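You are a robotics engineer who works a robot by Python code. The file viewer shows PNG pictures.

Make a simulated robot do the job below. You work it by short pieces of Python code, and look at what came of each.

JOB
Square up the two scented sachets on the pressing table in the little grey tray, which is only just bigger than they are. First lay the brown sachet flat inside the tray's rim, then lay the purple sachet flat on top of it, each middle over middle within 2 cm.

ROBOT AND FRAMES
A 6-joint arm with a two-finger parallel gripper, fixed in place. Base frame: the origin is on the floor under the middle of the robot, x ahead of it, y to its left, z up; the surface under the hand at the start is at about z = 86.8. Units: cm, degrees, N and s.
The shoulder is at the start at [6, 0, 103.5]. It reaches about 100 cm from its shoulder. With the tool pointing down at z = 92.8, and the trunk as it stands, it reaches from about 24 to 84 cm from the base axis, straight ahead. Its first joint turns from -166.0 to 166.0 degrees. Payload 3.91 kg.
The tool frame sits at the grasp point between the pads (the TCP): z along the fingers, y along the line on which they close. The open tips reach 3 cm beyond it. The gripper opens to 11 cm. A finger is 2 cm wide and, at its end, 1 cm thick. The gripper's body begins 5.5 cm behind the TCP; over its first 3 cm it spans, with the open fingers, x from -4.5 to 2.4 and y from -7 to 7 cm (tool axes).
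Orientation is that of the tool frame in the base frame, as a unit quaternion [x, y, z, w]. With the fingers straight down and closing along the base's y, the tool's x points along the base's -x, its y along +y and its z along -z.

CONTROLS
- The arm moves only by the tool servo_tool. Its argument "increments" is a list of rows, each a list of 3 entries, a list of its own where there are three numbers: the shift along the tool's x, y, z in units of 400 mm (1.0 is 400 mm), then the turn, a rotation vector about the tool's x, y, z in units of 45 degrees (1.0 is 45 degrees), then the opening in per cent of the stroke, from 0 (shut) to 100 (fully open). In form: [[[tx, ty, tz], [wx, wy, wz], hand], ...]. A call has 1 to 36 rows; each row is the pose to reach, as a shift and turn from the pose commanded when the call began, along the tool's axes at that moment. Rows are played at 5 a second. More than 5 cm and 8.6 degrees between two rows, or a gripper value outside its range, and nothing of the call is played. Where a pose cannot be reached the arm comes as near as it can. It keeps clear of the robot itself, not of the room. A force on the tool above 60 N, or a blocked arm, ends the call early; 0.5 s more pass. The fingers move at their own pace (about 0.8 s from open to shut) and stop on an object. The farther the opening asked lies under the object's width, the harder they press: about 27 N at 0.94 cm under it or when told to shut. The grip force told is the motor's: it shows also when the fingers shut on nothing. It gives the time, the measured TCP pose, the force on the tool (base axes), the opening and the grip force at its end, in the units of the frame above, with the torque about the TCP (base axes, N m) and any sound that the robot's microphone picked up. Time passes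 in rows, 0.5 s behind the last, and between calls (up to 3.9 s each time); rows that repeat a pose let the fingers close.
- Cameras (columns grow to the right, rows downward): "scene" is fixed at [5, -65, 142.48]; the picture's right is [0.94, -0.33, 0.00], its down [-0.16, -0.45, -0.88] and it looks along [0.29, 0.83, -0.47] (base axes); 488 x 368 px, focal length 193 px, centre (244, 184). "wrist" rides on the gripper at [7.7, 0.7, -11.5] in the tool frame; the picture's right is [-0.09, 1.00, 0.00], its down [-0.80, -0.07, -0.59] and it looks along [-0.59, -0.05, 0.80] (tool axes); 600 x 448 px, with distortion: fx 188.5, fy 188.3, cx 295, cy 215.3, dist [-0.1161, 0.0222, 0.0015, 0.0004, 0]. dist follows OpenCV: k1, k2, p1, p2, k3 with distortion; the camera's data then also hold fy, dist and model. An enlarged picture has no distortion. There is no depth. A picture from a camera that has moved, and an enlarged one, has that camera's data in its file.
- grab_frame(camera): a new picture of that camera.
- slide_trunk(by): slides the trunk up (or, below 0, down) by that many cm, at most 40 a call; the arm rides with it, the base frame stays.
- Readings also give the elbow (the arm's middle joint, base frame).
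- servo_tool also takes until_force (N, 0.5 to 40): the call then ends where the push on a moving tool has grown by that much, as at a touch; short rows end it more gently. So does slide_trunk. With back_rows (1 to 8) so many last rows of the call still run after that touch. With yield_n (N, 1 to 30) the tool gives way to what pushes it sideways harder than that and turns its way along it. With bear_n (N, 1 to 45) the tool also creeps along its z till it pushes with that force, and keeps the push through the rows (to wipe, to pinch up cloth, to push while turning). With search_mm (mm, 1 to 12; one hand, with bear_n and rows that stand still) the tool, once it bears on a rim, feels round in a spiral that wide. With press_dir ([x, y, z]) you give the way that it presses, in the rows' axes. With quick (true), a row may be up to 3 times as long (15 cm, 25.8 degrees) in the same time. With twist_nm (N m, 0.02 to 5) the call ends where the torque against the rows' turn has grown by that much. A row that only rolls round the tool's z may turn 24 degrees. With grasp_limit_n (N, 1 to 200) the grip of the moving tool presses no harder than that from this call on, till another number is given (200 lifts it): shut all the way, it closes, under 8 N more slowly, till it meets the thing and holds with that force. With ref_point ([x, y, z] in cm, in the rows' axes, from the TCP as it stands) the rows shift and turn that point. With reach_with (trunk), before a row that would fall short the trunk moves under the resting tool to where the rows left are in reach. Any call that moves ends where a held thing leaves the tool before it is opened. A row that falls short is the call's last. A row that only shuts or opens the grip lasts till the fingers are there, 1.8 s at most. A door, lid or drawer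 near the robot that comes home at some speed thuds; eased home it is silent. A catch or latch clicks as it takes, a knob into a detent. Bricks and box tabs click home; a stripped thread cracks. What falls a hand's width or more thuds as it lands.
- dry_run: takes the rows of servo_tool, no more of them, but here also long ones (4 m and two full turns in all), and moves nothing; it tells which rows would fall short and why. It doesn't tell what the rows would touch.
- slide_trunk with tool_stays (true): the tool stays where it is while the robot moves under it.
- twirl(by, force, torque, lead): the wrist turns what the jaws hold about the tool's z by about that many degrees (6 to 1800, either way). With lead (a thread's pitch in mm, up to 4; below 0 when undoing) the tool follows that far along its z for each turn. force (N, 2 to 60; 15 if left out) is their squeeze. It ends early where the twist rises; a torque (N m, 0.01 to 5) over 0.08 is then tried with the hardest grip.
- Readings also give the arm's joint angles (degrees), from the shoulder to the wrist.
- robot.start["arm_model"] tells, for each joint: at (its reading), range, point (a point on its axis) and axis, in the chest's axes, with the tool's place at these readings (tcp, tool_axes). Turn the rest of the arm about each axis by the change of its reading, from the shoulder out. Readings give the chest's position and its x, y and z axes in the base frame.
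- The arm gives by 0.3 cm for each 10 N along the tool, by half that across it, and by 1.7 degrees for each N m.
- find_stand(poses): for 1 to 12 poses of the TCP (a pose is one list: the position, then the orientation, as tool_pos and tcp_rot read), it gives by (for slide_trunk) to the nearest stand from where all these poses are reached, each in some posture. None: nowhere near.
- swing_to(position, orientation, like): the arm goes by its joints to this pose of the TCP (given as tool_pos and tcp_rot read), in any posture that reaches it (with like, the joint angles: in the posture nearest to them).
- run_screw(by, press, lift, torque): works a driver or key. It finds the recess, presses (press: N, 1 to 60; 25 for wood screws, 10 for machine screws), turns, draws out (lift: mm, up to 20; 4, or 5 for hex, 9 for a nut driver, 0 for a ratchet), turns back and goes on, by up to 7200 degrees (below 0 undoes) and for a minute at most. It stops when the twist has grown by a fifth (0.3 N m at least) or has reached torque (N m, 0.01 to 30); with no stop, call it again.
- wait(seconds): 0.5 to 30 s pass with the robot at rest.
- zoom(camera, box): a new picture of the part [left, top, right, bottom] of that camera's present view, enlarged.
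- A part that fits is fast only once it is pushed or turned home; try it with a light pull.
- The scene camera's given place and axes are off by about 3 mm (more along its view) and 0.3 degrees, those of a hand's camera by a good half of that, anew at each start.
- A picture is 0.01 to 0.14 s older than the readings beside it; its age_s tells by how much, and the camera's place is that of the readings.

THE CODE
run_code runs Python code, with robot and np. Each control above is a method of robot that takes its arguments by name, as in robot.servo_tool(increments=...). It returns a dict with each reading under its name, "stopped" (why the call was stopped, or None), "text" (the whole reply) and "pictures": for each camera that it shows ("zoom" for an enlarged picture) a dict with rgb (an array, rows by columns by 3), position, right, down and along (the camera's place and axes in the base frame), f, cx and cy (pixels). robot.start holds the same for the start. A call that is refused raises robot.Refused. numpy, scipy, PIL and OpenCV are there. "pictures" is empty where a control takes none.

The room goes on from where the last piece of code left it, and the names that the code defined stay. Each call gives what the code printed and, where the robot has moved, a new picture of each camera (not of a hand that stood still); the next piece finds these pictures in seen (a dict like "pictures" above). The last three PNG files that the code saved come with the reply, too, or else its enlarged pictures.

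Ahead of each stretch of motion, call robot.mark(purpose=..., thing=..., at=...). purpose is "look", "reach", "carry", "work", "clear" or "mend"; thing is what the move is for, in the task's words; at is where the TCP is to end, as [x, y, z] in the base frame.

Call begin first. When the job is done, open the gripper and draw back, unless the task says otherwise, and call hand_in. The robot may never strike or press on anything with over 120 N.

Request:
begin()

```text
The code runs in /workdir/runs/start0.
clock: 0.0
tool_pos: [26.43, 44.7, 117.31]
tcp_rot: [0.001, 1.0, -0.001, 0.0]
ft_force: [0.6, -0.4, 0.8]
ft_torque: [-0.01, 0.01, -0.03]
finger_gap: 11.02
grip_force: 0.0
joint angles: [-73.1, 23.8, 0.0, 69.2, 0.0, 86.9, 73.1]
elbow: [9.57, 12.24, 144.77]
trunk travel left (down, up): [-45.0, 9.0]
chest position: [0.0, 0.16, 103.53]
chest axes: [[1.0, -0.0002, 0.0], [0.0002, 1.0, -0.0014], [0.0, 0.0014, 1.0]]
at 0 s; pictures: scene, wrist
```

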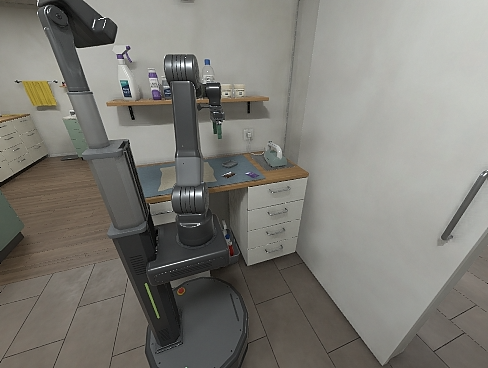

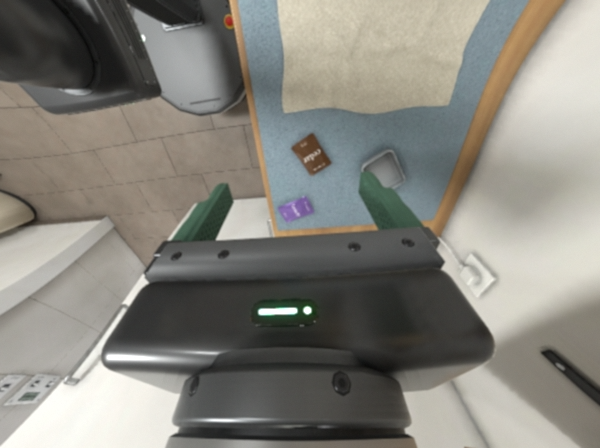

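```python
import json
for k,v in robot.start.items():
    if k!='pictures': print(k, v)
for k,p in robot.start['pictures'].items():
    print(k,{a:b for a,b in p.items() if a!='rgb'})
z1=robot.zoom(camera='scene',box=[200,140,290,200])
z2=robot.zoom(camera='wrist',box=[260,110,420,240])
for z in (z1,z2):
    p=z['pictures']['zoom']; print(z['text'],p['rgb'].shape,{a:b for a,b in p.items() if a!='rgb'})
```

```text
stopped None
text clock: 0.0
tool_pos: [26.43, 44.7, 117.31]
tcp_rot: [0.001, 1.0, -0.001, 0.0]
ft_force: [0.6, -0.4, 0.8]
ft_torque: [-0.01, 0.01, -0.03]
finger_gap: 11.02
grip_force: 0.0
joint angles: [-73.1, 23.8, 0.0, 69.2, 0.0, 86.9, 73.1]
elbow: [9.57, 12.24, 144.77]
trunk travel left (down, up): [-45.0, 9.0]
chest position: [0.0, 0.16, 103.53]
chest axes: [[1.0, -0.0002, 0.0], [0.0002, 1.0, -0.0014], [0.0, 0.0014, 1.0]]
clock 0.0
tool_pos [26.43, 44.7, 117.31]
tcp_rot [0.001, 1.0, -0.001, 0.0]
ft_force [0.6, -0.4, 0.8]
ft_torque [-0.01, 0.01, -0.03]
finger_gap 11.02
grip_force 0.0
joint angles [-73.1, 23.8, 0.0, 69.2, 0.0, 86.9, 73.1]
elbow [9.57, 12.24, 144.77]
trunk travel left (down, up) [-45.0, 9.0]
chest position [0.0, 0.16, 103.53]
chest axes [[1.0, -0.0002, 0.0], [0.0002, 1.0, -0.0014], [0.0, 0.0014, 1.0]]
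arm_model {'at': [-73.07, 23.85, 0.0, 69.23, 0.0, 86.91, 73.08], 'range': [[-164.0, 164.0], [-84.0, 118.0], [0.0, 0.0], [2.0, 152.0], [-164.0, 164.0], [-115.0, 115.0], [-172.0, 172.0]], 'point': [[6.0, -0.12, -17.99], [6.0, -0.15, 0.01], [7.52, 4.83, 11.82], [9.73, 12.05, 41.38], [13.0, 22.81, 35.78], [26.35, 44.3, 34.5], [26.35, 44.31, 27.5]], 'axis': [[0.0, 0.0014, -1.0], [-0.9567, 0.2912, 0.0004], [0.0, 0.0, 0.0], [-0.9567, 0.2912, 0.0004], [0.2908, 0.9554, -0.0523], [-0.9567, 0.2912, 0.0005], [0.0, 0.0017, -1.0]], 'slides': [False, False, False, False, False, False, False], 'tcp': [26.35, 44.34, 14.0], 'tool_axes': [[-1.0, 0.0001, 0.0], [0.0001, 1.0, 0.0017], [0.0, 0.0017, -1.0]]}
scene {'position': array([  5.  , -65.  , 142.48]), 'right': array([ 0.9445, -0.3285,  0.    ]), 'down': array([-0.1559, -0.448 , -0.8803]), 'along': array([ 0.2892,  0.8315, -0.4744]), 'f': 193.4, 'cx': 244.0, 'cy': 184.0, 'age_s': 0.12}
wrist {'position': array([ 18.59,  45.34, 128.75]), 'right': array([ 8.780e-02,  9.961e-01, -7.000e-04]), 'down': array([ 0.8004, -0.0702,  0.5953]), 'along': array([ 0.593 , -0.0529, -0.8035]), 'f': 188.5, 'cx': 295.0, 'cy': 215.3, 'fy': 188.3, 'dist': array([-0.1161,  0.0222,  0.0015,  0.0004,  0.    ]), 'model': 'radial', 'age_s': 0.112}
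5.42 times; it has an f, cx and cy of its own (368, 488, 3) {'position': array([  5.  , -65.  , 142.48]), 'right': array([ 0.9445, -0.3285,  0.    ]), 'down': array([-0.1559, -0.448 , -0.8803]), 'along': array([ 0.2892,  0.8315, -0.4744]), 'f': 1048.6, 'cx': 238.6, 'cy': 259.9, 'age_s': 0.12}
3.15 times; it has an f, cx and cy of its own (447, 600, 3) {'position': array([ 18.59,  45.34, 128.75]), 'right': array([ 8.780e-02,  9.961e-01, -7.000e-04]), 'down': array([ 0.8004, -0.0702,  0.5953]), 'along': array([ 0.593 , -0.0529, -0.8035]), 'f': 593.6, 'cx': 141.8, 'cy': 364.9, 'age_s': 0.112}
at 0 s; pictures: 002_zoom.png, 003_zoom.png
```

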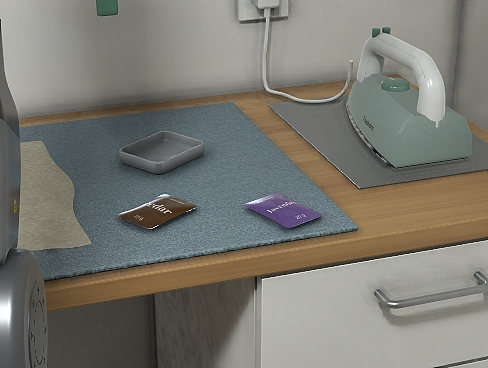

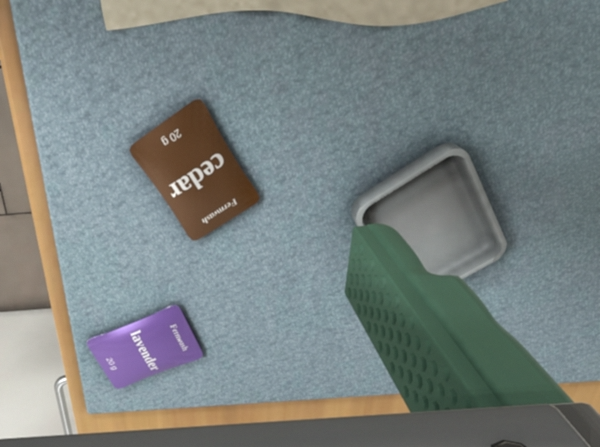

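```python
from PIL import Image
import cv2
def Z(cam,box,name=None,scale=1):
    z=robot.zoom(camera=cam,box=box)['pictures']['zoom']
    if name:
        im=Image.fromarray(z['rgb'])
        im=im.resize((int(im.width*scale),int(im.height*scale)),Image.BICUBIC); im.save(name)
    return z
sA=Z('scene',[215,155,265,190],'sA.png',2)
wA=Z('wrist',[265,120,345,230],'wA.png',2)
wB=Z('wrist',[345,135,420,205],'wB.png',2)
for p in (sA,wA,wB): print(p['rgb'].shape,{a:b for a,b in p.items() if a!='rgb'})
```

```text
(368, 488, 3) {'position': array([  5.  , -65.  , 142.48]), 'right': array([ 0.9445, -0.3285,  0.    ]), 'down': array([-0.1559, -0.448 , -0.8803]), 'along': array([ 0.2892,  0.8315, -0.4744]), 'f': 1887.4, 'cx': 283.0, 'cy': 296.2, 'age_s': 0.12}
(447, 600, 3) {'position': array([ 18.59,  45.34, 128.75]), 'right': array([ 8.780e-02,  9.961e-01, -7.000e-04]), 'down': array([ 0.8004, -0.0702,  0.5953]), 'along': array([ 0.593 , -0.0529, -0.8035]), 'f': 737.2, 'cx': 258.9, 'cy': 388.5, 'age_s': 0.112}
(447, 600, 3) {'position': array([ 18.59,  45.34, 128.75]), 'right': array([ 8.780e-02,  9.961e-01, -7.000e-04]), 'down': array([ 0.8004, -0.0702,  0.5953]), 'along': array([ 0.593 , -0.0529, -0.8035]), 'f': 1100.3, 'cx': -240.5, 'cy': 507.6, 'age_s': 0.112}
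at 0 s; pictures: sA.png, wA.png, wB.png
```

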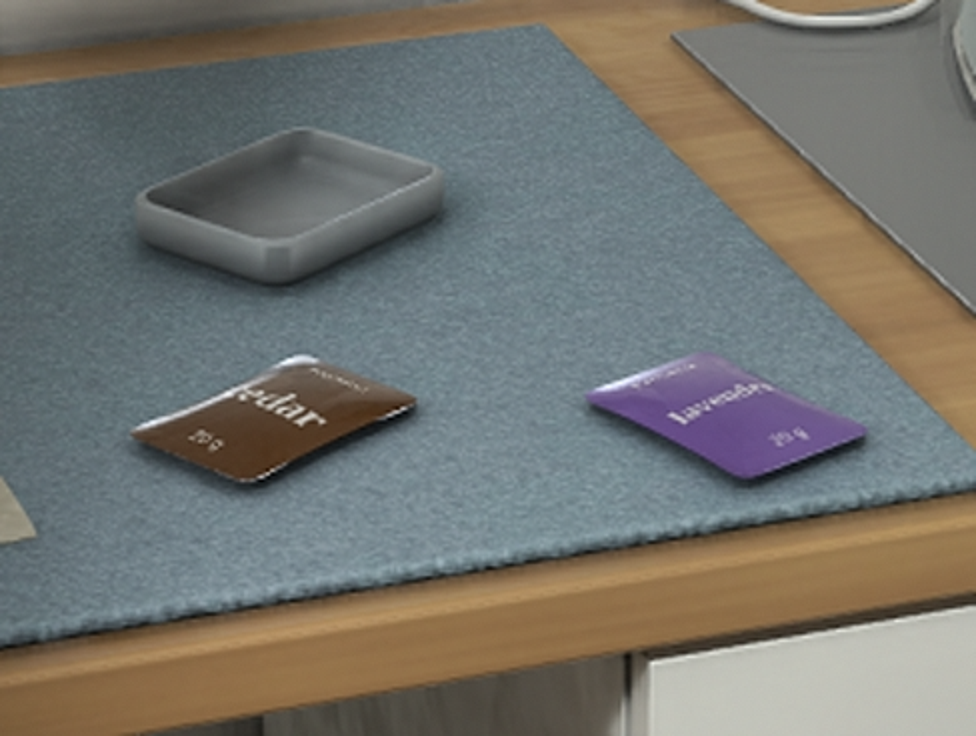

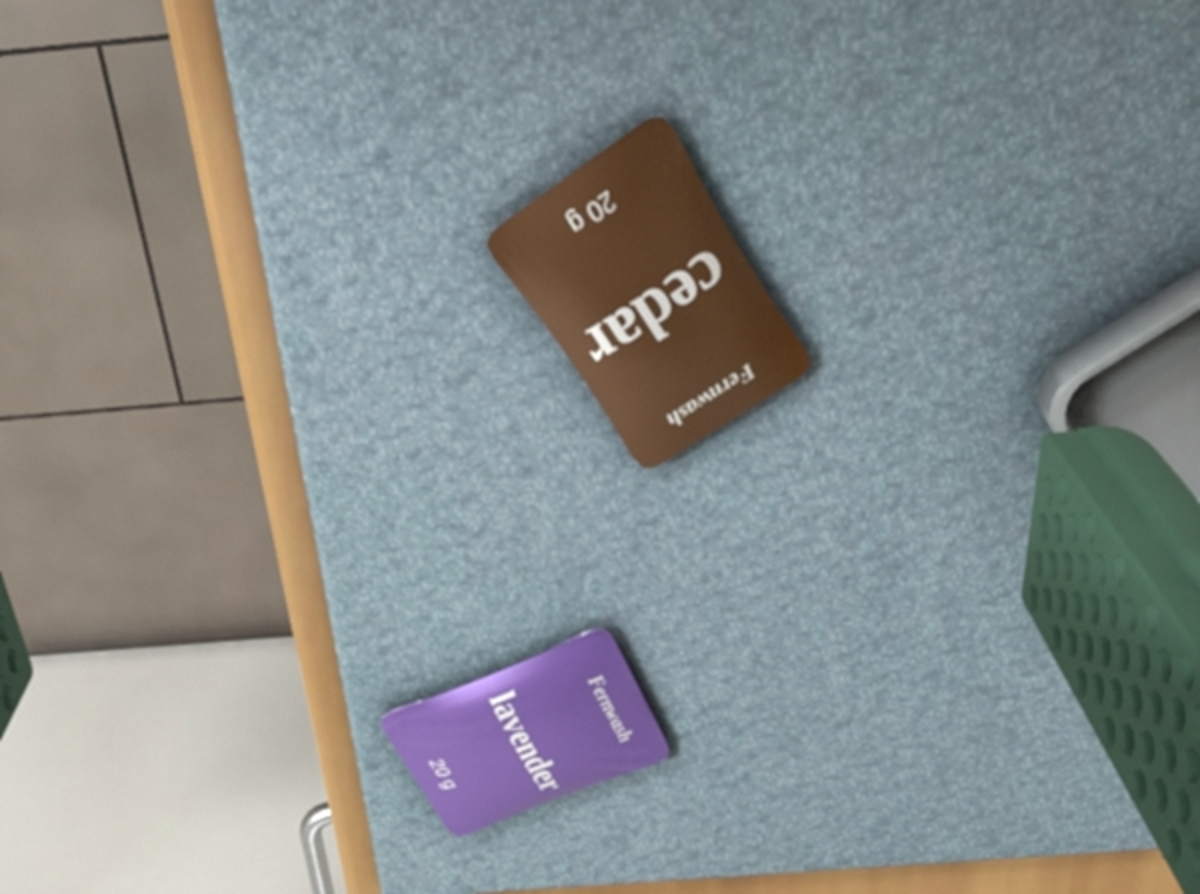

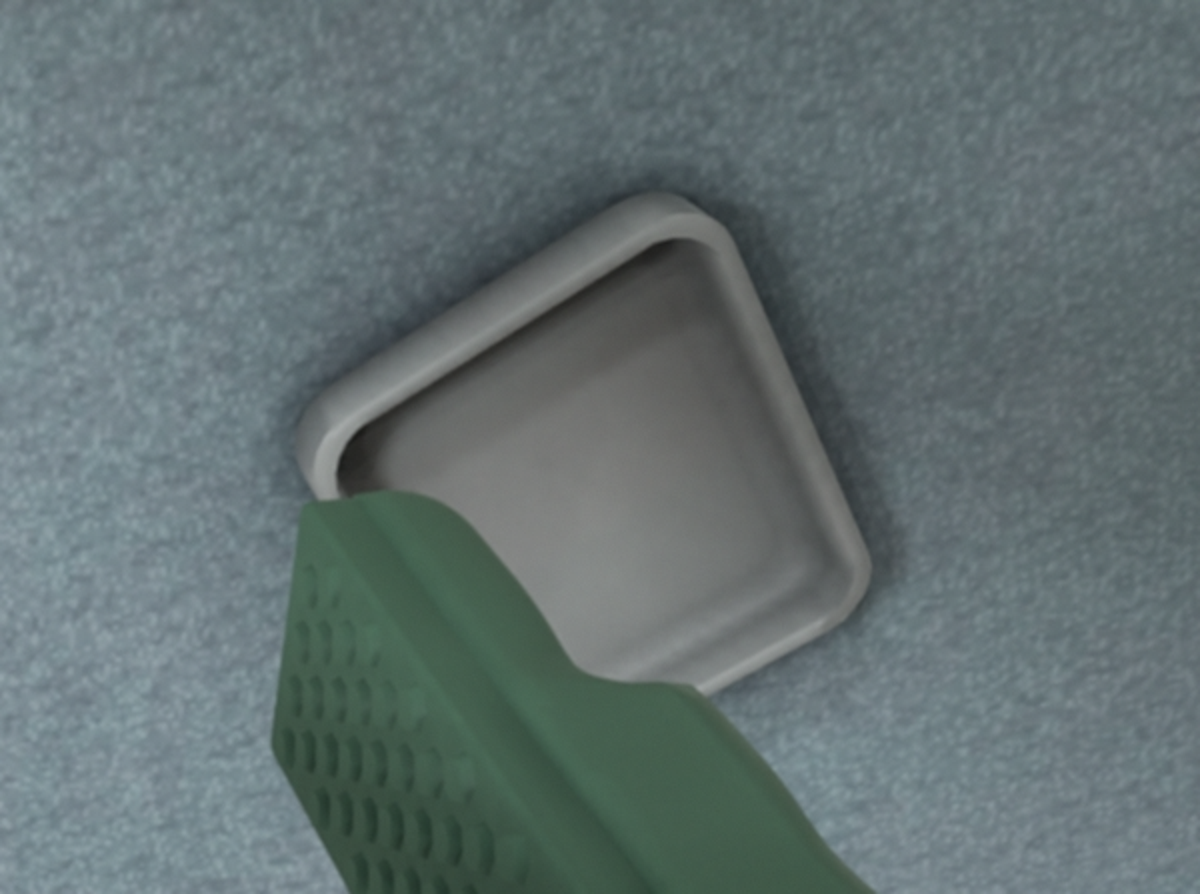

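```python
np.set_printoptions(precision=2,suppress=True)
def ray(p,uv,s=1):
    u=(uv[0]+0.5)/s-0.5; v=(uv[1]+0.5)/s-0.5
    if 'dist' in p and p['dist'] is not None and np.any(p['dist']):
        K=np.array([[p['f'],0,p['cx']],[0,p.get('fy',p['f']),p['cy']],[0,0,1]])
        x,y=cv2.undistortPoints(np.array([[[u,v]]],float),K,np.array(p['dist'])).ravel()
    else:
        x=(u-p['cx'])/p['f']; y=(v-p['cy'])/p['f']
    d=np.array(p['along'])+x*np.array(p['right'])+y*np.array(p['down'])
    return np.array(p['position'],float),d/np.linalg.norm(d)
def onz(p,uv,z,s=1):
    o,d=ray(p,uv,s); return o+d*(z-o[2])/d[2]
def tri(rs):
    A=np.zeros((3,3));b=np.zeros(3)
    for o,d in rs:
        M=np.eye(3)-np.outer(d,d);A+=M;b+=M@o
    X=np.linalg.solve(A,b)
    return X,[round(float(np.linalg.norm(np.cross(X-o,d))),2) for o,d in rs]
def proj(p,X,s=1):
    d=np.array(X,float)-p['position']; a=d@p['along']
    u=p['cx']+p['f']*(d@p['right'])/a; v=p['cy']+p['f']*(d@p['down'])/a
    return np.array([(u+.5)*s-.5,(v+.5)*s-.5])
bw=[(665,113),(484,241),(645,472),(815,365)]; bs=[(128,434),(243,486),(420,400),(300,352)]
pw=[(380,714),(455,840),(673,755),(605,625)]; ps=[(745,482),(870,430),(705,350),(583,396)]
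def rect(P):
    P=np.array(P); e=[P[(i+1)%4]-P[i] for i in range(4)]
    print(' centre',P.mean(0),'len',[round(float(np.linalg.norm(x[:2])),2) for x in e],'ang',[round(float(np.degrees(np.arctan2(x[1],x[0]))),1) for x in e])
for n,w,s_ in (('brown',bw,bs),('purple',pw,ps)):
    print(n);P=[]
    for a,b in zip(w,s_):
        X,r=tri([ray(wA,a,2),ray(sA,b,2)]);print(X,r);P.append(X)
    rect(P)
    for z in (87.0,87.5):
        rect([onz(wA,a,z,2) for a in w]); rect([onz(sA,a,z,2) for a in s_])
print('tray')
tw=[(705,212),(308,450),None,(885,597)]; ts=[(130,203),(275,252),(450,166),(300,122)]
for a,b in zip(tw,[ts[3],ts[0],None,ts[2]]): pass
for z in (88,88.5,89,89.5):
    print(z,[onz(wB,a,z,2) for a in tw if a],[onz(sA,a,z,2) for a in ts])
```

```text
brown
[28.4  48.37 86.62] [0.34, 0.34]
[31.18 43.23 86.66] [0.21, 0.21]
[38.57 47.47 86.69] [0.23, 0.23]
[35.66 52.58 86.71] [0.3, 0.3]
 centre [33.46 47.91 86.67] len [5.84, 8.52, 5.88, 8.39] ang [-61.6, 29.8, 119.7, -149.9]
 centre [33.06 47.91 87.  ] len [5.86, 8.43, 5.86, 8.36] ang [-60.6, 29.8, 120.1, -150.2]
 centre [33.59 47.4  87.  ] len [5.69, 8.59, 5.86, 8.5] ang [-62.3, 30.5, 118.7, -148.4]
 centre [32.89 47.88 87.5 ] len [5.79, 8.33, 5.79, 8.26] ang [-60.6, 29.8, 120.1, -150.2]
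 centre [33.33 46.39 87.5 ] len [5.64, 8.52, 5.81, 8.42] ang [-62.3, 30.5, 118.7, -148.4]
purple
[46.85 38.02 86.62] [0.24, 0.24]
[52.29 40.02 86.83] [0.1, 0.1]
[49.35 48.07 86.69] [0.18, 0.18]
[43.97 45.96 86.65] [0.26, 0.26]
 centre [48.12 43.02 86.69] len [5.79, 8.57, 5.78, 8.44] ang [20.1, 110.0, -158.6, -70.1]
 centre [47.67 43.05 87.  ] len [6.03, 8.59, 5.82, 8.34] ang [18.6, 111.3, -159.0, -70.1]
 centre [48.13 42.63 87.  ] len [5.86, 8.38, 5.73, 8.44] ang [22.6, 110.5, -157.9, -70.4]
 centre [47.32 43.07 87.5 ] len [5.96, 8.48, 5.75, 8.24] ang [18.6, 111.3, -159.0, -70.1]
 centre [47.74 41.66 87.5 ] len [5.81, 8.3, 5.68, 8.36] ang [22.6, 110.5, -157.9, -70.4]
tray
88 [array([32.47, 65.66, 88.  ]), array([36.42, 59.06, 88.  ]), array([40.59, 71.04, 88.  ])] [array([32.86, 65.1 , 88.  ]), array([36.78, 58.79, 88.  ]), array([45.36, 64.69, 88.  ]), array([41.16, 71.07, 88.  ])]
88.5 [array([32.3 , 65.41, 88.5 ]), array([36.2 , 58.89, 88.5 ]), array([40.32, 70.73, 88.5 ])] [array([32.6 , 63.91, 88.5 ]), array([36.49, 57.66, 88.5 ]), array([44.99, 63.5 , 88.5 ]), array([40.83, 69.82, 88.5 ])]
89 [array([32.13, 65.16, 89.  ]), array([35.99, 58.72, 89.  ]), array([40.05, 70.41, 89.  ])] [array([32.35, 62.71, 89.  ]), array([36.19, 56.52, 89.  ]), array([44.62, 62.31, 89.  ]), array([40.49, 68.57, 89.  ])]
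89.5 [array([31.96, 64.92, 89.5 ]), array([35.77, 58.55, 89.5 ]), array([39.78, 70.1 , 89.5 ])] [array([32.09, 61.52, 89.5 ]), array([35.9 , 55.39, 89.5 ]), array([44.25, 61.12, 89.5 ]), array([40.16, 67.32, 89.5 ])]
at 0 s; pictures: none, as the robot has not moved
```

```python
sB=Z('scene',[170,50,310,180],'sB.png',2)
sC=Z('scene',[218,155,242,173],'sC.png',2)
W0=robot.start['pictures']['wrist']; S0=robot.start['pictures']['scene']
Image.fromarray(W0['rgb']).resize((1200,896),Image.BICUBIC).save('w0.png')
```

```text
at 0 s; pictures: sB.png, sC.png, w0.png
```

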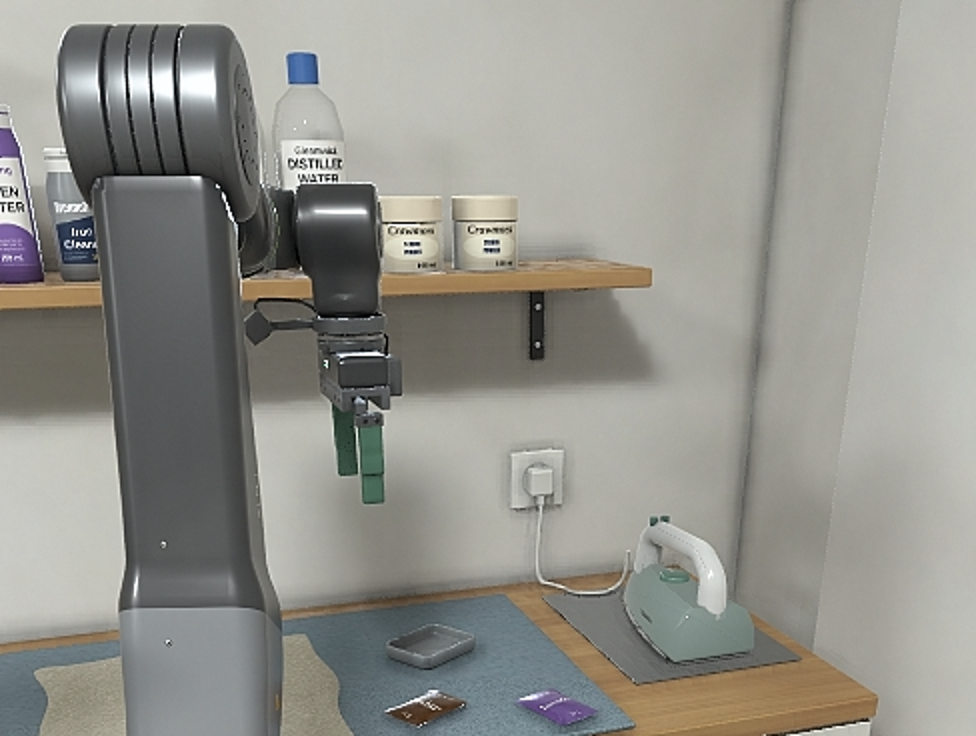

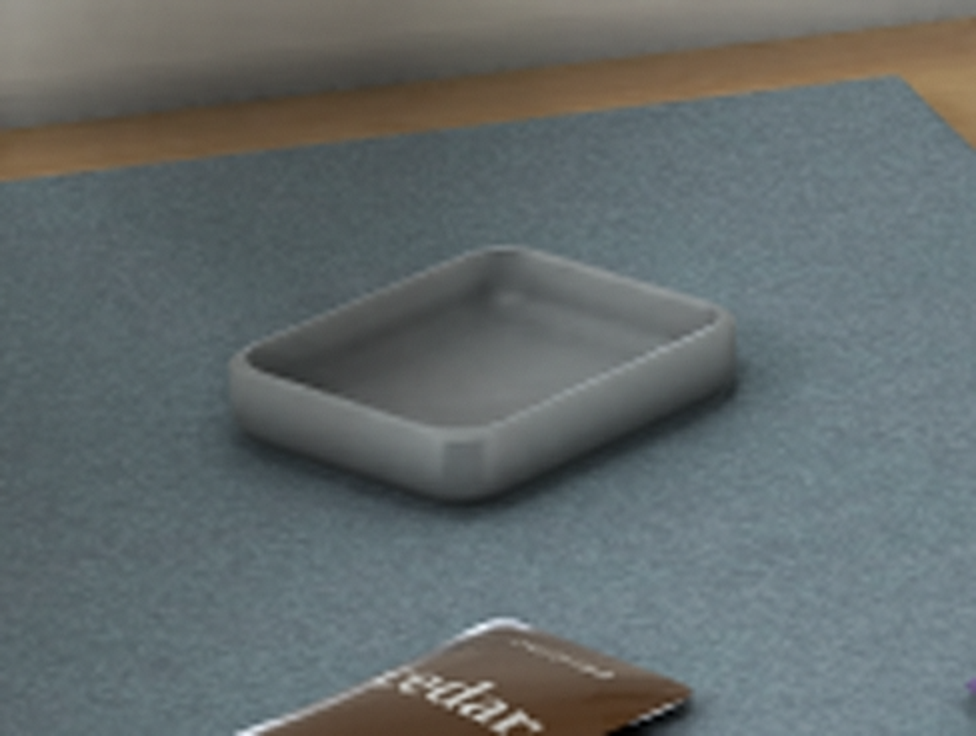

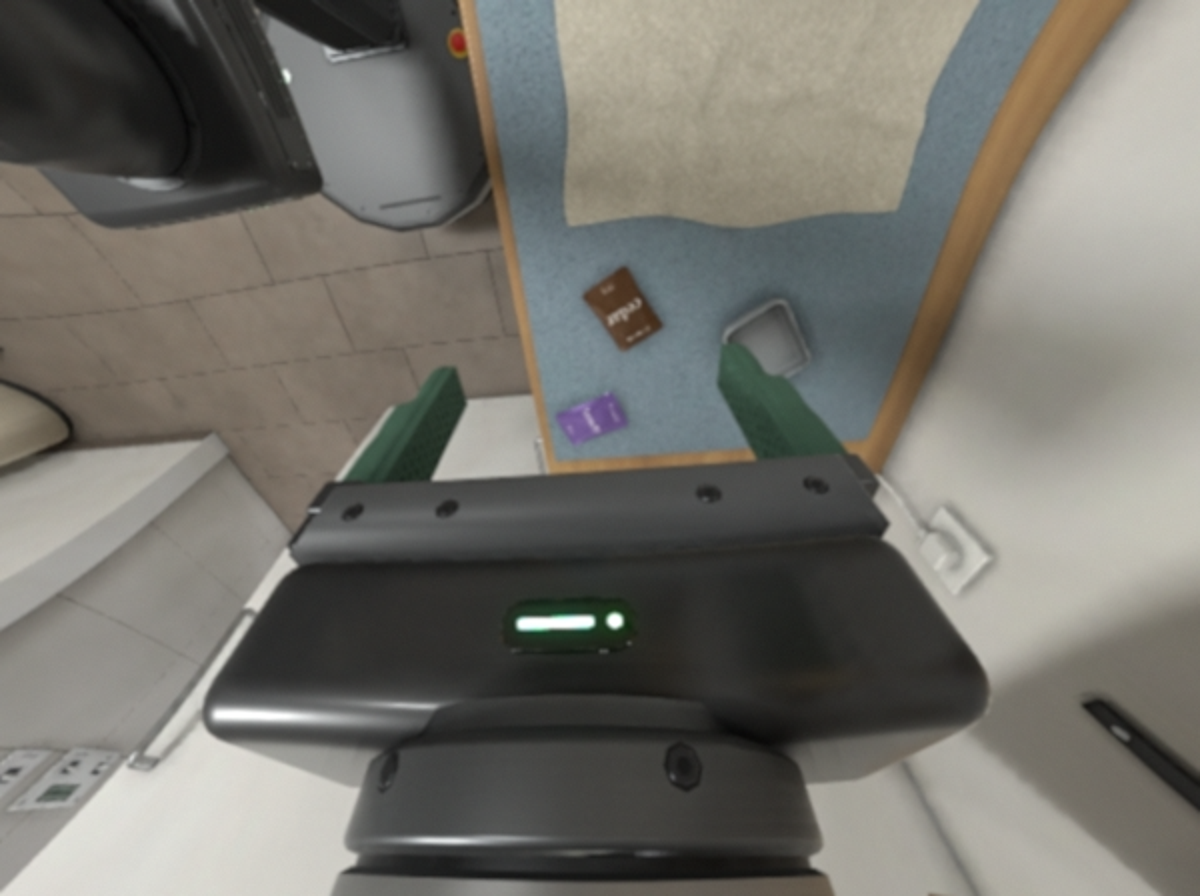

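```python
print('bracket',tri([ray(W0,(1088,703),2),ray(sB,(537,358),2)]))
print('socket',tri([ray(W0,(952,549),2),ray(sB,(537,479),2)]))
print('pad corner near',tri([ray(W0,(557,461),2),ray(sB,(635,727),2)]))
print('cloth corner',tri([ray(W0,(897,210),2),ray(sB,(305,634),2)]))
print('wall line',onz(sB,(450,588),86,2),onz(sB,(50,638),86,2))
def ony(p,uv,y,s=1):
    o,d=ray(p,uv,s); return o+d*(y-o[1])/d[1]
for y in (65,70,75,80): print(y,ony(sB,(650,287),y,2),ony(sB,(400,295),y,2),ony(sB,(10,308),y,2))
for y in (85,90,95): print(y,ony(sB,(537,292),y,2), ony(sB,(600,262),y,2))
from scipy.spatial.transform import Rotation as R, Slerp
R0=R.from_matrix(np.array([[-1,0,0],[0,1,0],[0,0,-1]],float))
def ori(yaw,pitch=0): return R.from_euler('z',yaw,degrees=True)*R0*R.from_euler('y',pitch,degrees=True)
poses=[[33.3,47.9,90]+list(ori(30).as_quat()),[38.8,65,92]+list(ori(34).as_quat()),[48,43,90]+list(ori(110).as_quat())]
print(robot.find_stand(poses=[[float(x) for x in p] for p in poses])['text'])
```

```text
bracket (array([ 63.06,  90.54, 118.79]), [0.23, 0.23])
socket (array([ 63.77,  91.85, 100.87]), [0.05, 0.05])
pad corner near (array([55.55, 36.97, 85.79]), [0.07, 0.07])
cloth corner (array([24.06, 77.54, 86.08]), [0.44, 0.44])
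wall line [48.74 89.24 86.  ] [-8.69 87.71 86.  ]
65 [ 67.98  65.   129.94] [ 36.98  65.   130.  ] [ -3.79  65.   130.03]
70 [ 70.41  70.   129.46] [ 38.21  70.   129.52] [ -4.13  70.   129.55]
75 [ 72.83  75.   128.98] [ 39.44  75.   129.04] [ -4.47  75.   129.08]
80 [ 75.25  80.   128.5 ] [ 40.67  80.   128.56] [ -4.8  80.  128.6]
85 [ 60.88  85.   127.87] [ 69.97  85.   131.37]
90 [ 62.74  90.   127.39] [ 72.13  90.   131.  ]
95 [ 64.6  95.  126.9] [ 74.3   95.   130.63]
by: 0.0
at 0 s; pictures: scene, wrist
```

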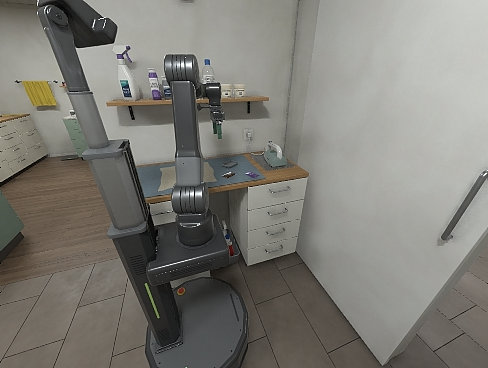

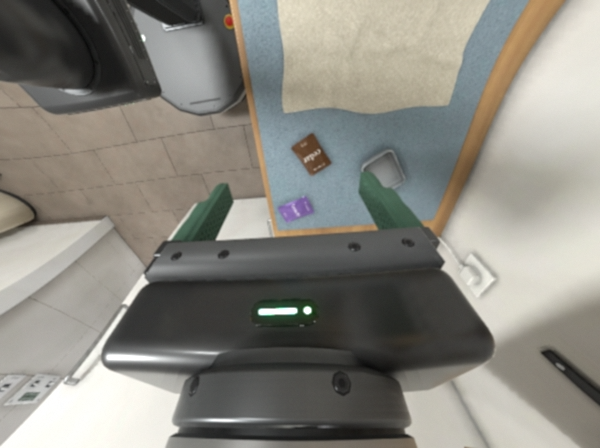

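```python
last=robot.start
def pose(r=None):
    r=r or last
    return np.array(r['tool_pos'],float),R.from_quat(r['tcp_rot'])
def yaw_of(Rm):
    y=Rm.apply([0,1,0]); return np.degrees(np.arctan2(y[1],y[0]))-90
def rows_from(traj,base=None):
    p0,r0=base or pose()
    out=[]
    for p,r,g in traj:
        t=r0.inv().apply(np.array(p)-p0)/40
        w=np.degrees((r0.inv()*r).as_rotvec())/45
        out.append([[float(x) for x in t],[float(x) for x in w],float(np.clip(g/11*100,0,100))])
    return out
def ease(n):
    s=np.arange(1,n+1)/n
    return 0.5*(s*s*(3-2*s))+0.5*(0.5-0.5*np.cos(np.pi*s))
def line(p0,r0,g0,p1,r1,g1,n):
    sl=Slerp([0,1],R.concatenate([r0,r1]))
    return [(np.array(p0)+(np.array(p1)-np.array(p0))*s,sl(min(s,1)),g0+(g1-g0)*s) for s in ease(n)]
def steps(traj,base=None):
    p,r=base or pose(); a=[];b=[]
    for q,s,g in traj:
        a.append(np.linalg.norm(q-p)); b.append(np.degrees((r.inv()*s).magnitude())); p,r=q,s
    return round(max(a),2),round(max(b),2),len(traj)
def go(traj,base=None,**kw):
    global last
    last=robot.servo_tool(increments=rows_from(traj,base),**kw)
    print(last['text']); print('yaw',round(yaw_of(pose()[1]),2))
    return last
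p0,r0=pose()
tgt=np.array([33.3,47.9,96.0])
tr=line(p0,r0,11,tgt,ori(30),8.2,10)
print(steps(tr))
robot.mark(purpose='reach',thing='brown sachet',at=[33.3,47.9,89.8])
go(tr)
```

```text
(np.float64(3.42), np.float64(4.55), 10)
clock: 3.1
tool_pos: [33.29, 47.67, 96.11]
tcp_rot: [-0.258, 0.966, 0.001, -0.003]
ft_force: [0.8, 0.4, -0.5]
ft_torque: [0.02, -0.01, 0.01]
finger_gap: 8.18
grip_force: 0.0
joint angles: [-66.9, 42.6, 0.0, 76.4, 0.3, 60.9, 36.8]
elbow: [16.21, 23.3, 138.38]
joints allow a turn about the tool's z of: [130.0, -210.0]
trunk travel left (down, up): [-45.0, 9.0]
chest position: [0.03, 0.19, 103.53]
chest axes: [[1.0, 0.0, -0.0003], [0.0, 1.0, -0.0017], [0.0003, 0.0017, 1.0]]
yaw 29.91
at 3 s; pictures: scene, wrist
```

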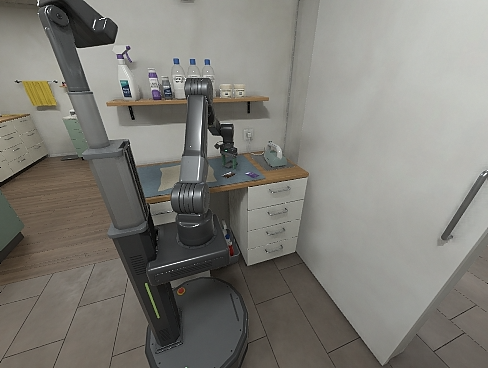

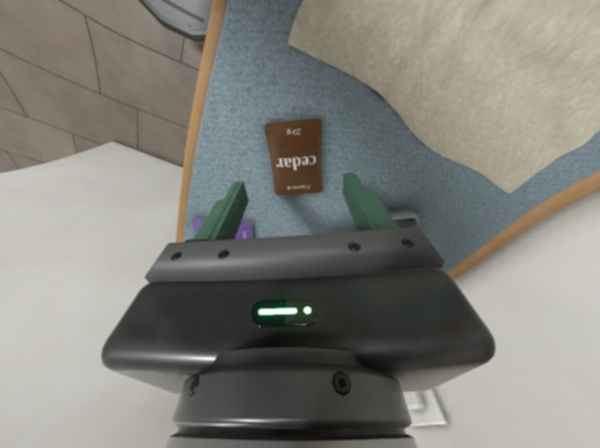

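```python
W1=seen['wrist']
w1=Z('wrist',[225,105,375,215],'w1.png',2)
s1=Z('scene',[212,150,262,187],'s1.png',2)
print({a:b for a,b in w1.items() if a!='rgb'})
r=robot.grab_frame(camera='wrist'); print(r['text']); 
```

```text
{'position': array([ 26.34,  44.34, 107.43]), 'right': array([-0.42,  0.91,  0.  ]), 'down': array([0.73, 0.34, 0.59]), 'along': array([ 0.54,  0.25, -0.81]), 'f': 708.0, 'cx': 279.5, 'cy': 445.6, 'age_s': 0.114}
taken
at 3 s; pictures: w1.png, s1.png
```

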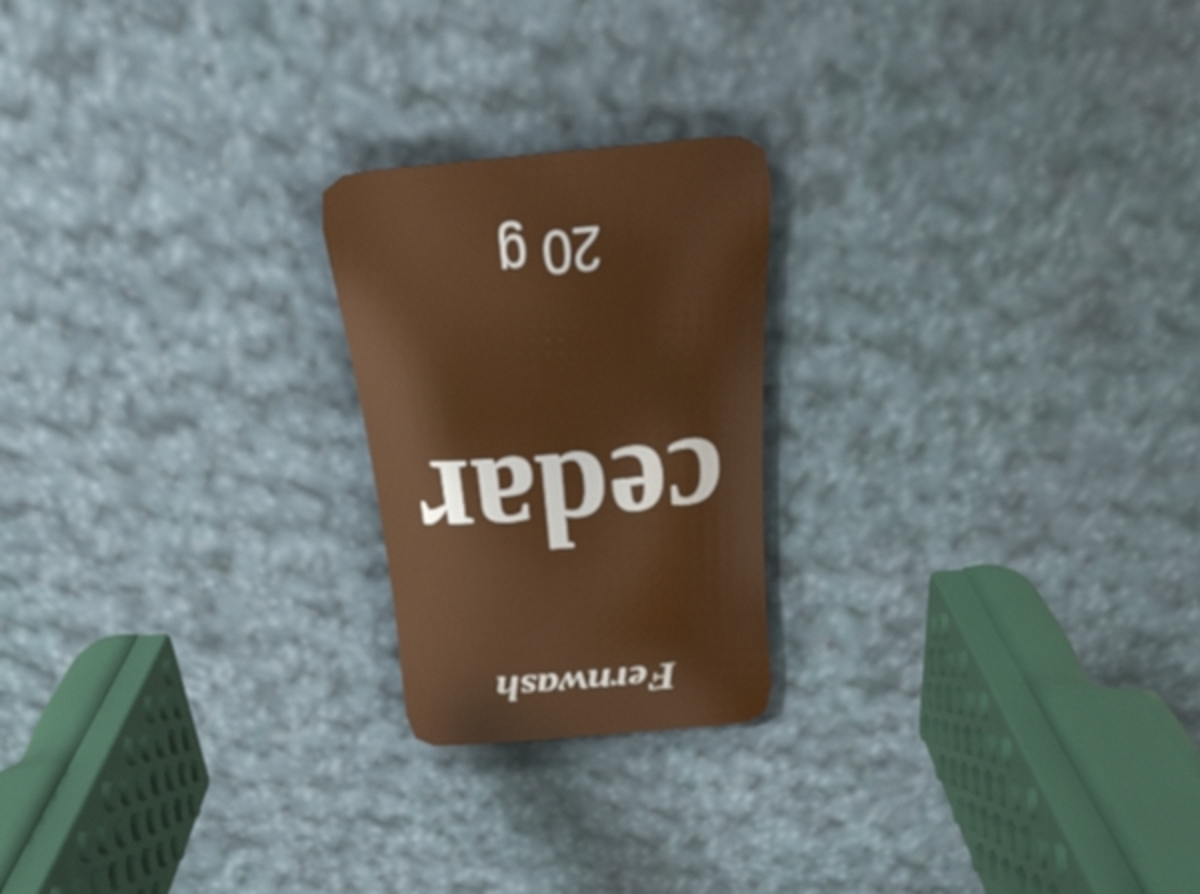

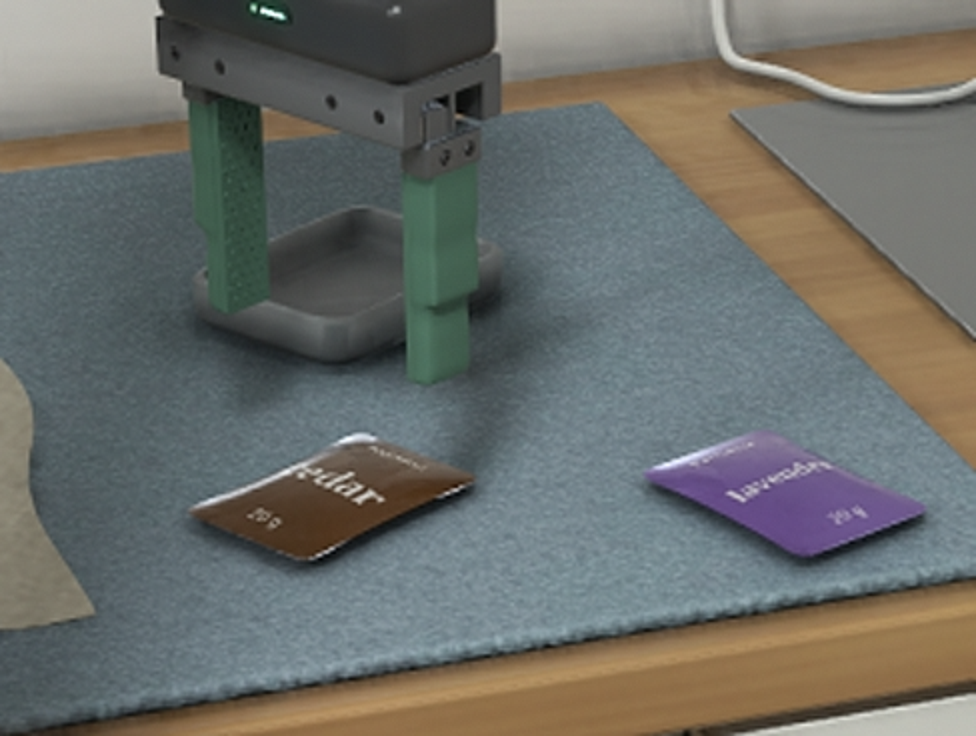

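```python
bw1=[(770,133),(319,178),(413,747),(771,718)]
P=[]
for a,b,c in zip(bw,bw1,bs):
    X,r=tri([ray(wA,a,2),ray(w1,b,2)]);X2,r2=tri([ray(sA,c,2),ray(w1,b,2)]);print(X,r,X2,r2);P.append(X)
rect(P)
for z in (86.5,87,87.5): rect([onz(w1,a,z,2) for a in bw1])
# text features
for a,b in (((646,340),(562,547)),((597,356),(425,521))):
    print('text',tri([ray(wA,a,2),ray(w1,b,2)]))
# finger tips
p,r=pose(); g=last['finger_gap']
for sx in (1,-1):
    for sy in (1,-1):
        X=p+r.apply([sx*1.0,sy*g/2,3.0]); print(sx,sy,X,proj(w1,X,2),proj(s1,X,2))
def ortho(p,z,x0,x1,y0,y1,res=0.05):
    xs=np.arange(x0,x1,res); ys=np.arange(y1,y0,-res)
    X,Y=np.meshgrid(xs,ys); D=np.stack([X,Y,np.full_like(X,z)],-1)-p['position']
    a=D@p['along']; x=(D@p['right'])/a; y=(D@p['down'])/a
    if 'dist' in p and np.any(p['dist']):
        k1,k2,p1,p2,k3=p['dist']; r2=x*x+y*y; f=1+k1*r2+k2*r2*r2
        x,y=x*f+2*p1*x*y+p2*(r2+2*x*x), y*f+p1*(r2+2*y*y)+2*p2*x*y
    return cv2.remap(p['rgb'],(p['cx']+p['f']*x).astype('f4'),(p['cy']+p.get('fy',p['f'])*y).astype('f4'),cv2.INTER_CUBIC)
def hp(im):
    g=cv2.cvtColor(im,cv2.COLOR_RGB2GRAY).astype('f4'); return cv2.GaussianBlur(g,(0,0),1.2)-cv2.GaussianBlur(g,(0,0),8)
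for z in (86,86.4,86.8,87.2):
    out=[]
    for (x0,y0) in ((27,50.5),(34,41),(39,48),(25,41)):
        a=hp(ortho(wA,z,x0-1,x0+5,y0-1,y0+5)); b=hp(ortho(w1,z,x0,x0+4,y0,y0+4))
        m=cv2.matchTemplate(a,b,cv2.TM_CCOEFF_NORMED); _,mx,_,l=cv2.minMaxLoc(m)
        out.append((round(mx,2),round((l[0]-20)*.05,2),round(-(l[1]-20)*.05,2)))
    print(z,out)
```

```text
[27.94 48.27 86.71] [0.16, 0.16] [28.25 48.03 86.87] [0.41, 0.41]
[30.31 43.25 88.96] [0.12, 0.12] [31.06 42.95 86.82] [0.26, 0.26]
[38.58 47.42 86.3 ] [0.11, 0.11] [38.58 47.28 86.79] [0.18, 0.18]
[35.53 52.65 86.33] [0.03, 0.03] [35.67 52.5  86.75] [0.27, 0.27]
 centre [33.09 47.9  87.08] len [5.55, 9.26, 6.05, 8.76] ang [-64.8, 26.8, 120.3, -150.0]
 centre [33.19 47.76 86.5 ] len [6.01, 8.82, 6.09, 8.81] ang [-60.0, 29.6, 120.1, -150.0]
 centre [33.03 47.68 87.  ] len [5.87, 8.61, 5.94, 8.6] ang [-60.0, 29.6, 120.1, -150.0]
 centre [32.86 47.6  87.5 ] len [5.73, 8.4, 5.79, 8.39] ang [-60.0, 29.6, 120.1, -150.0]
text (array([32.94, 47.49, 89.96]), [0.02, 0.02])
text (array([35.65, 46.25, 83.96]), [0.09, 0.09])
1 1 [30.37 50.72 93.13] [934.68 578.98] [207.2  303.84]
1 -1 [34.44 43.63 93.1 ] [190.12 639.33] [381.98 368.93]
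-1 1 [32.1  51.72 93.12] [922.66 738.95] [250.09 286.84]
-1 -1 [36.18 44.62 93.09] [230.79 791.  ] [424.61 350.59]
86 [(0.84, 0.05, 0.05), (0.86, -0.05, 0.25), (0.16, 0.1, 1.0), (0.17, 0.7, 0.2)]
86.4 [(0.88, 0.0, 0.15), (0.86, 0.0, 0.25), (0.16, 0.2, 0.95), (0.17, 0.65, 0.15)]
86.8 [(0.87, 0.0, 0.25), (0.88, 0.0, 0.25), (0.15, 0.25, 1.0), (0.18, 0.7, -0.05)]
87.2 [(0.75, -0.05, 0.3), (0.84, 0.0, 0.25), (0.16, 0.4, 0.9), (0.19, 0.65, -0.05)]
at 3 s; pictures: none, as the robot has not moved
```

```python
def cw(p):
    q=dict(p); q['position']=p['position']+0.13*p['right']+0.065*p['down']; return q
def cs(p):
    q=dict(p); f=p['f']
    q['cx']=p['cx']+22/2/s1['f']*f; q['cy']=p['cy']+9/2/s1['f']*f; return q
P=[]
for a,b,c in zip(bw,bw1,bs):
    X2,r2=tri([ray(cs(sA),c,2),ray(cw(w1),b,2),ray(cw(wA),a,2)]);print(X2,r2);P.append(X2)
rect(P)
for z in (87,87.2,87.4): rect([onz(cw(w1),a,z,2) for a in bw1])
P=[]
for a,c in zip(pw,ps):
    X2,r2=tri([ray(cs(sA),c,2),ray(cw(wA),a,2)]);print(X2,r2);P.append(X2)
rect(P)
print('text',tri([ray(cw(w1),(562,547),2),ray(cs(sA),(287,392),2)]))
W1c=cw(W1)
print('cloth corner',tri([ray(W1c,(288.5,41.5)),ray(cs(s1),(95,615),2),ray(cw(W0),(568,226),2)]))
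print('cloth corner2',tri([ray(W1c,(509,192)),ray(cs(sB),(305,634),2),ray(cw(W0),(897,210),2)]))
ims=[]
for p,z in ((cw(wB),88.3),(cs(sC),88.3)):
    im=ortho(p,z,30,47,56.5,73.5,0.03); ims.append(im)
im=np.hstack(ims).copy()
Image.fromarray(im).save('o.png')
```

```text
[27.94 48.35 87.14] [0.06, 0.19, 0.16]
[30.76 43.28 87.17] [0.09, 0.14, 0.17]
[38.08 47.47 87.27] [0.07, 0.12, 0.12]
[35.17 52.54 87.28] [0.03, 0.1, 0.08]
 centre [32.99 47.91 87.21] len [5.8, 8.44, 5.84, 8.36] ang [-60.9, 29.8, 119.8, -149.9]
 centre [33.03 47.82 87.  ] len [5.88, 8.62, 5.95, 8.61] ang [-60.0, 29.6, 120.1, -150.0]
 centre [32.97 47.79 87.2 ] len [5.82, 8.54, 5.89, 8.53] ang [-60.0, 29.6, 120.1, -150.0]
 centre [32.9  47.76 87.4 ] len [5.77, 8.46, 5.83, 8.44] ang [-60.0, 29.6, 120.1, -150.0]
[46.35 38.25 87.08] [0.01, 0.01]
[51.72 40.22 87.32] [0.11, 0.11]
[48.74 48.16 87.26] [0.05, 0.05]
[43.44 46.09 87.17] [0.0, 0.0]
 centre [47.56 43.18 87.21] len [5.72, 8.48, 5.69, 8.36] ang [20.1, 110.6, -158.7, -69.6]
text (array([33.55, 47.98, 88.05]), [0.09, 0.09])
cloth corner (array([23.56, 42.63, 86.82]), [0.15, 0.1, 0.09])
cloth corner2 (array([23.57, 77.23, 86.66]), [0.13, 0.06, 0.08])
at 3 s; pictures: o.png
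```

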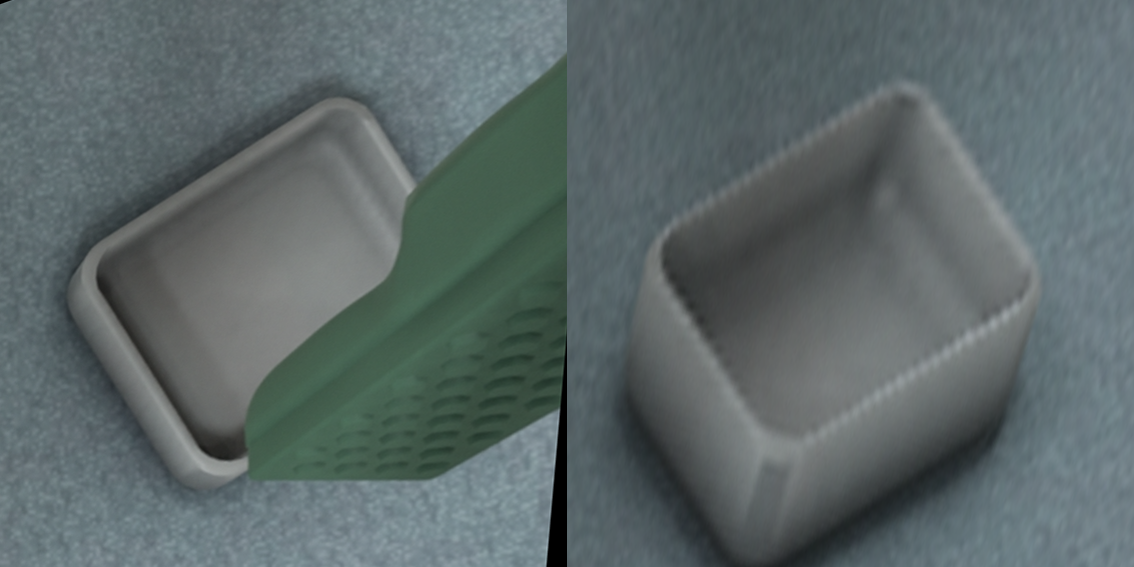

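```python
p0,r0=pose()
tgt=np.array([33.0,47.83,89.88])
tr=line(p0,r0,8.2,tgt,ori(29.9),7.6,7)
print(steps(tr))
robot.mark(purpose='reach',thing='brown sachet',at=[float(x) for x in tgt])
go(tr)
w2=Z('wrist',[215,130,375,250],'w2.png',2)
s2=Z('scene',[216,160,246,183],'s2.png',2)
```

```text
(np.float64(1.36), np.float64(0.08), 7)
clock: 4.8
tool_pos: [32.92, 47.9, 89.97]
tcp_rot: [-0.259, 0.966, -0.001, 0.0]
ft_force: [0.2, -0.4, 0.1]
ft_torque: [0.02, 0.02, -0.01]
finger_gap: 7.69
grip_force: 0.1
joint angles: [-67.4, 47.8, 0.0, 78.9, -0.1, 53.2, 37.5]
elbow: [16.89, 26.03, 136.3]
joints allow a turn about the tool's z of: [130.0, -210.0]
trunk travel left (down, up): [-45.0, 9.0]
chest position: [0.04, 0.21, 103.53]
chest axes: [[1.0, 0.0, -0.0004], [0.0, 1.0, -0.0019], [0.0004, 0.0019, 1.0]]
yaw 30.02
at 5 s; pictures: scene, wrist, w2.png, s2.png
```

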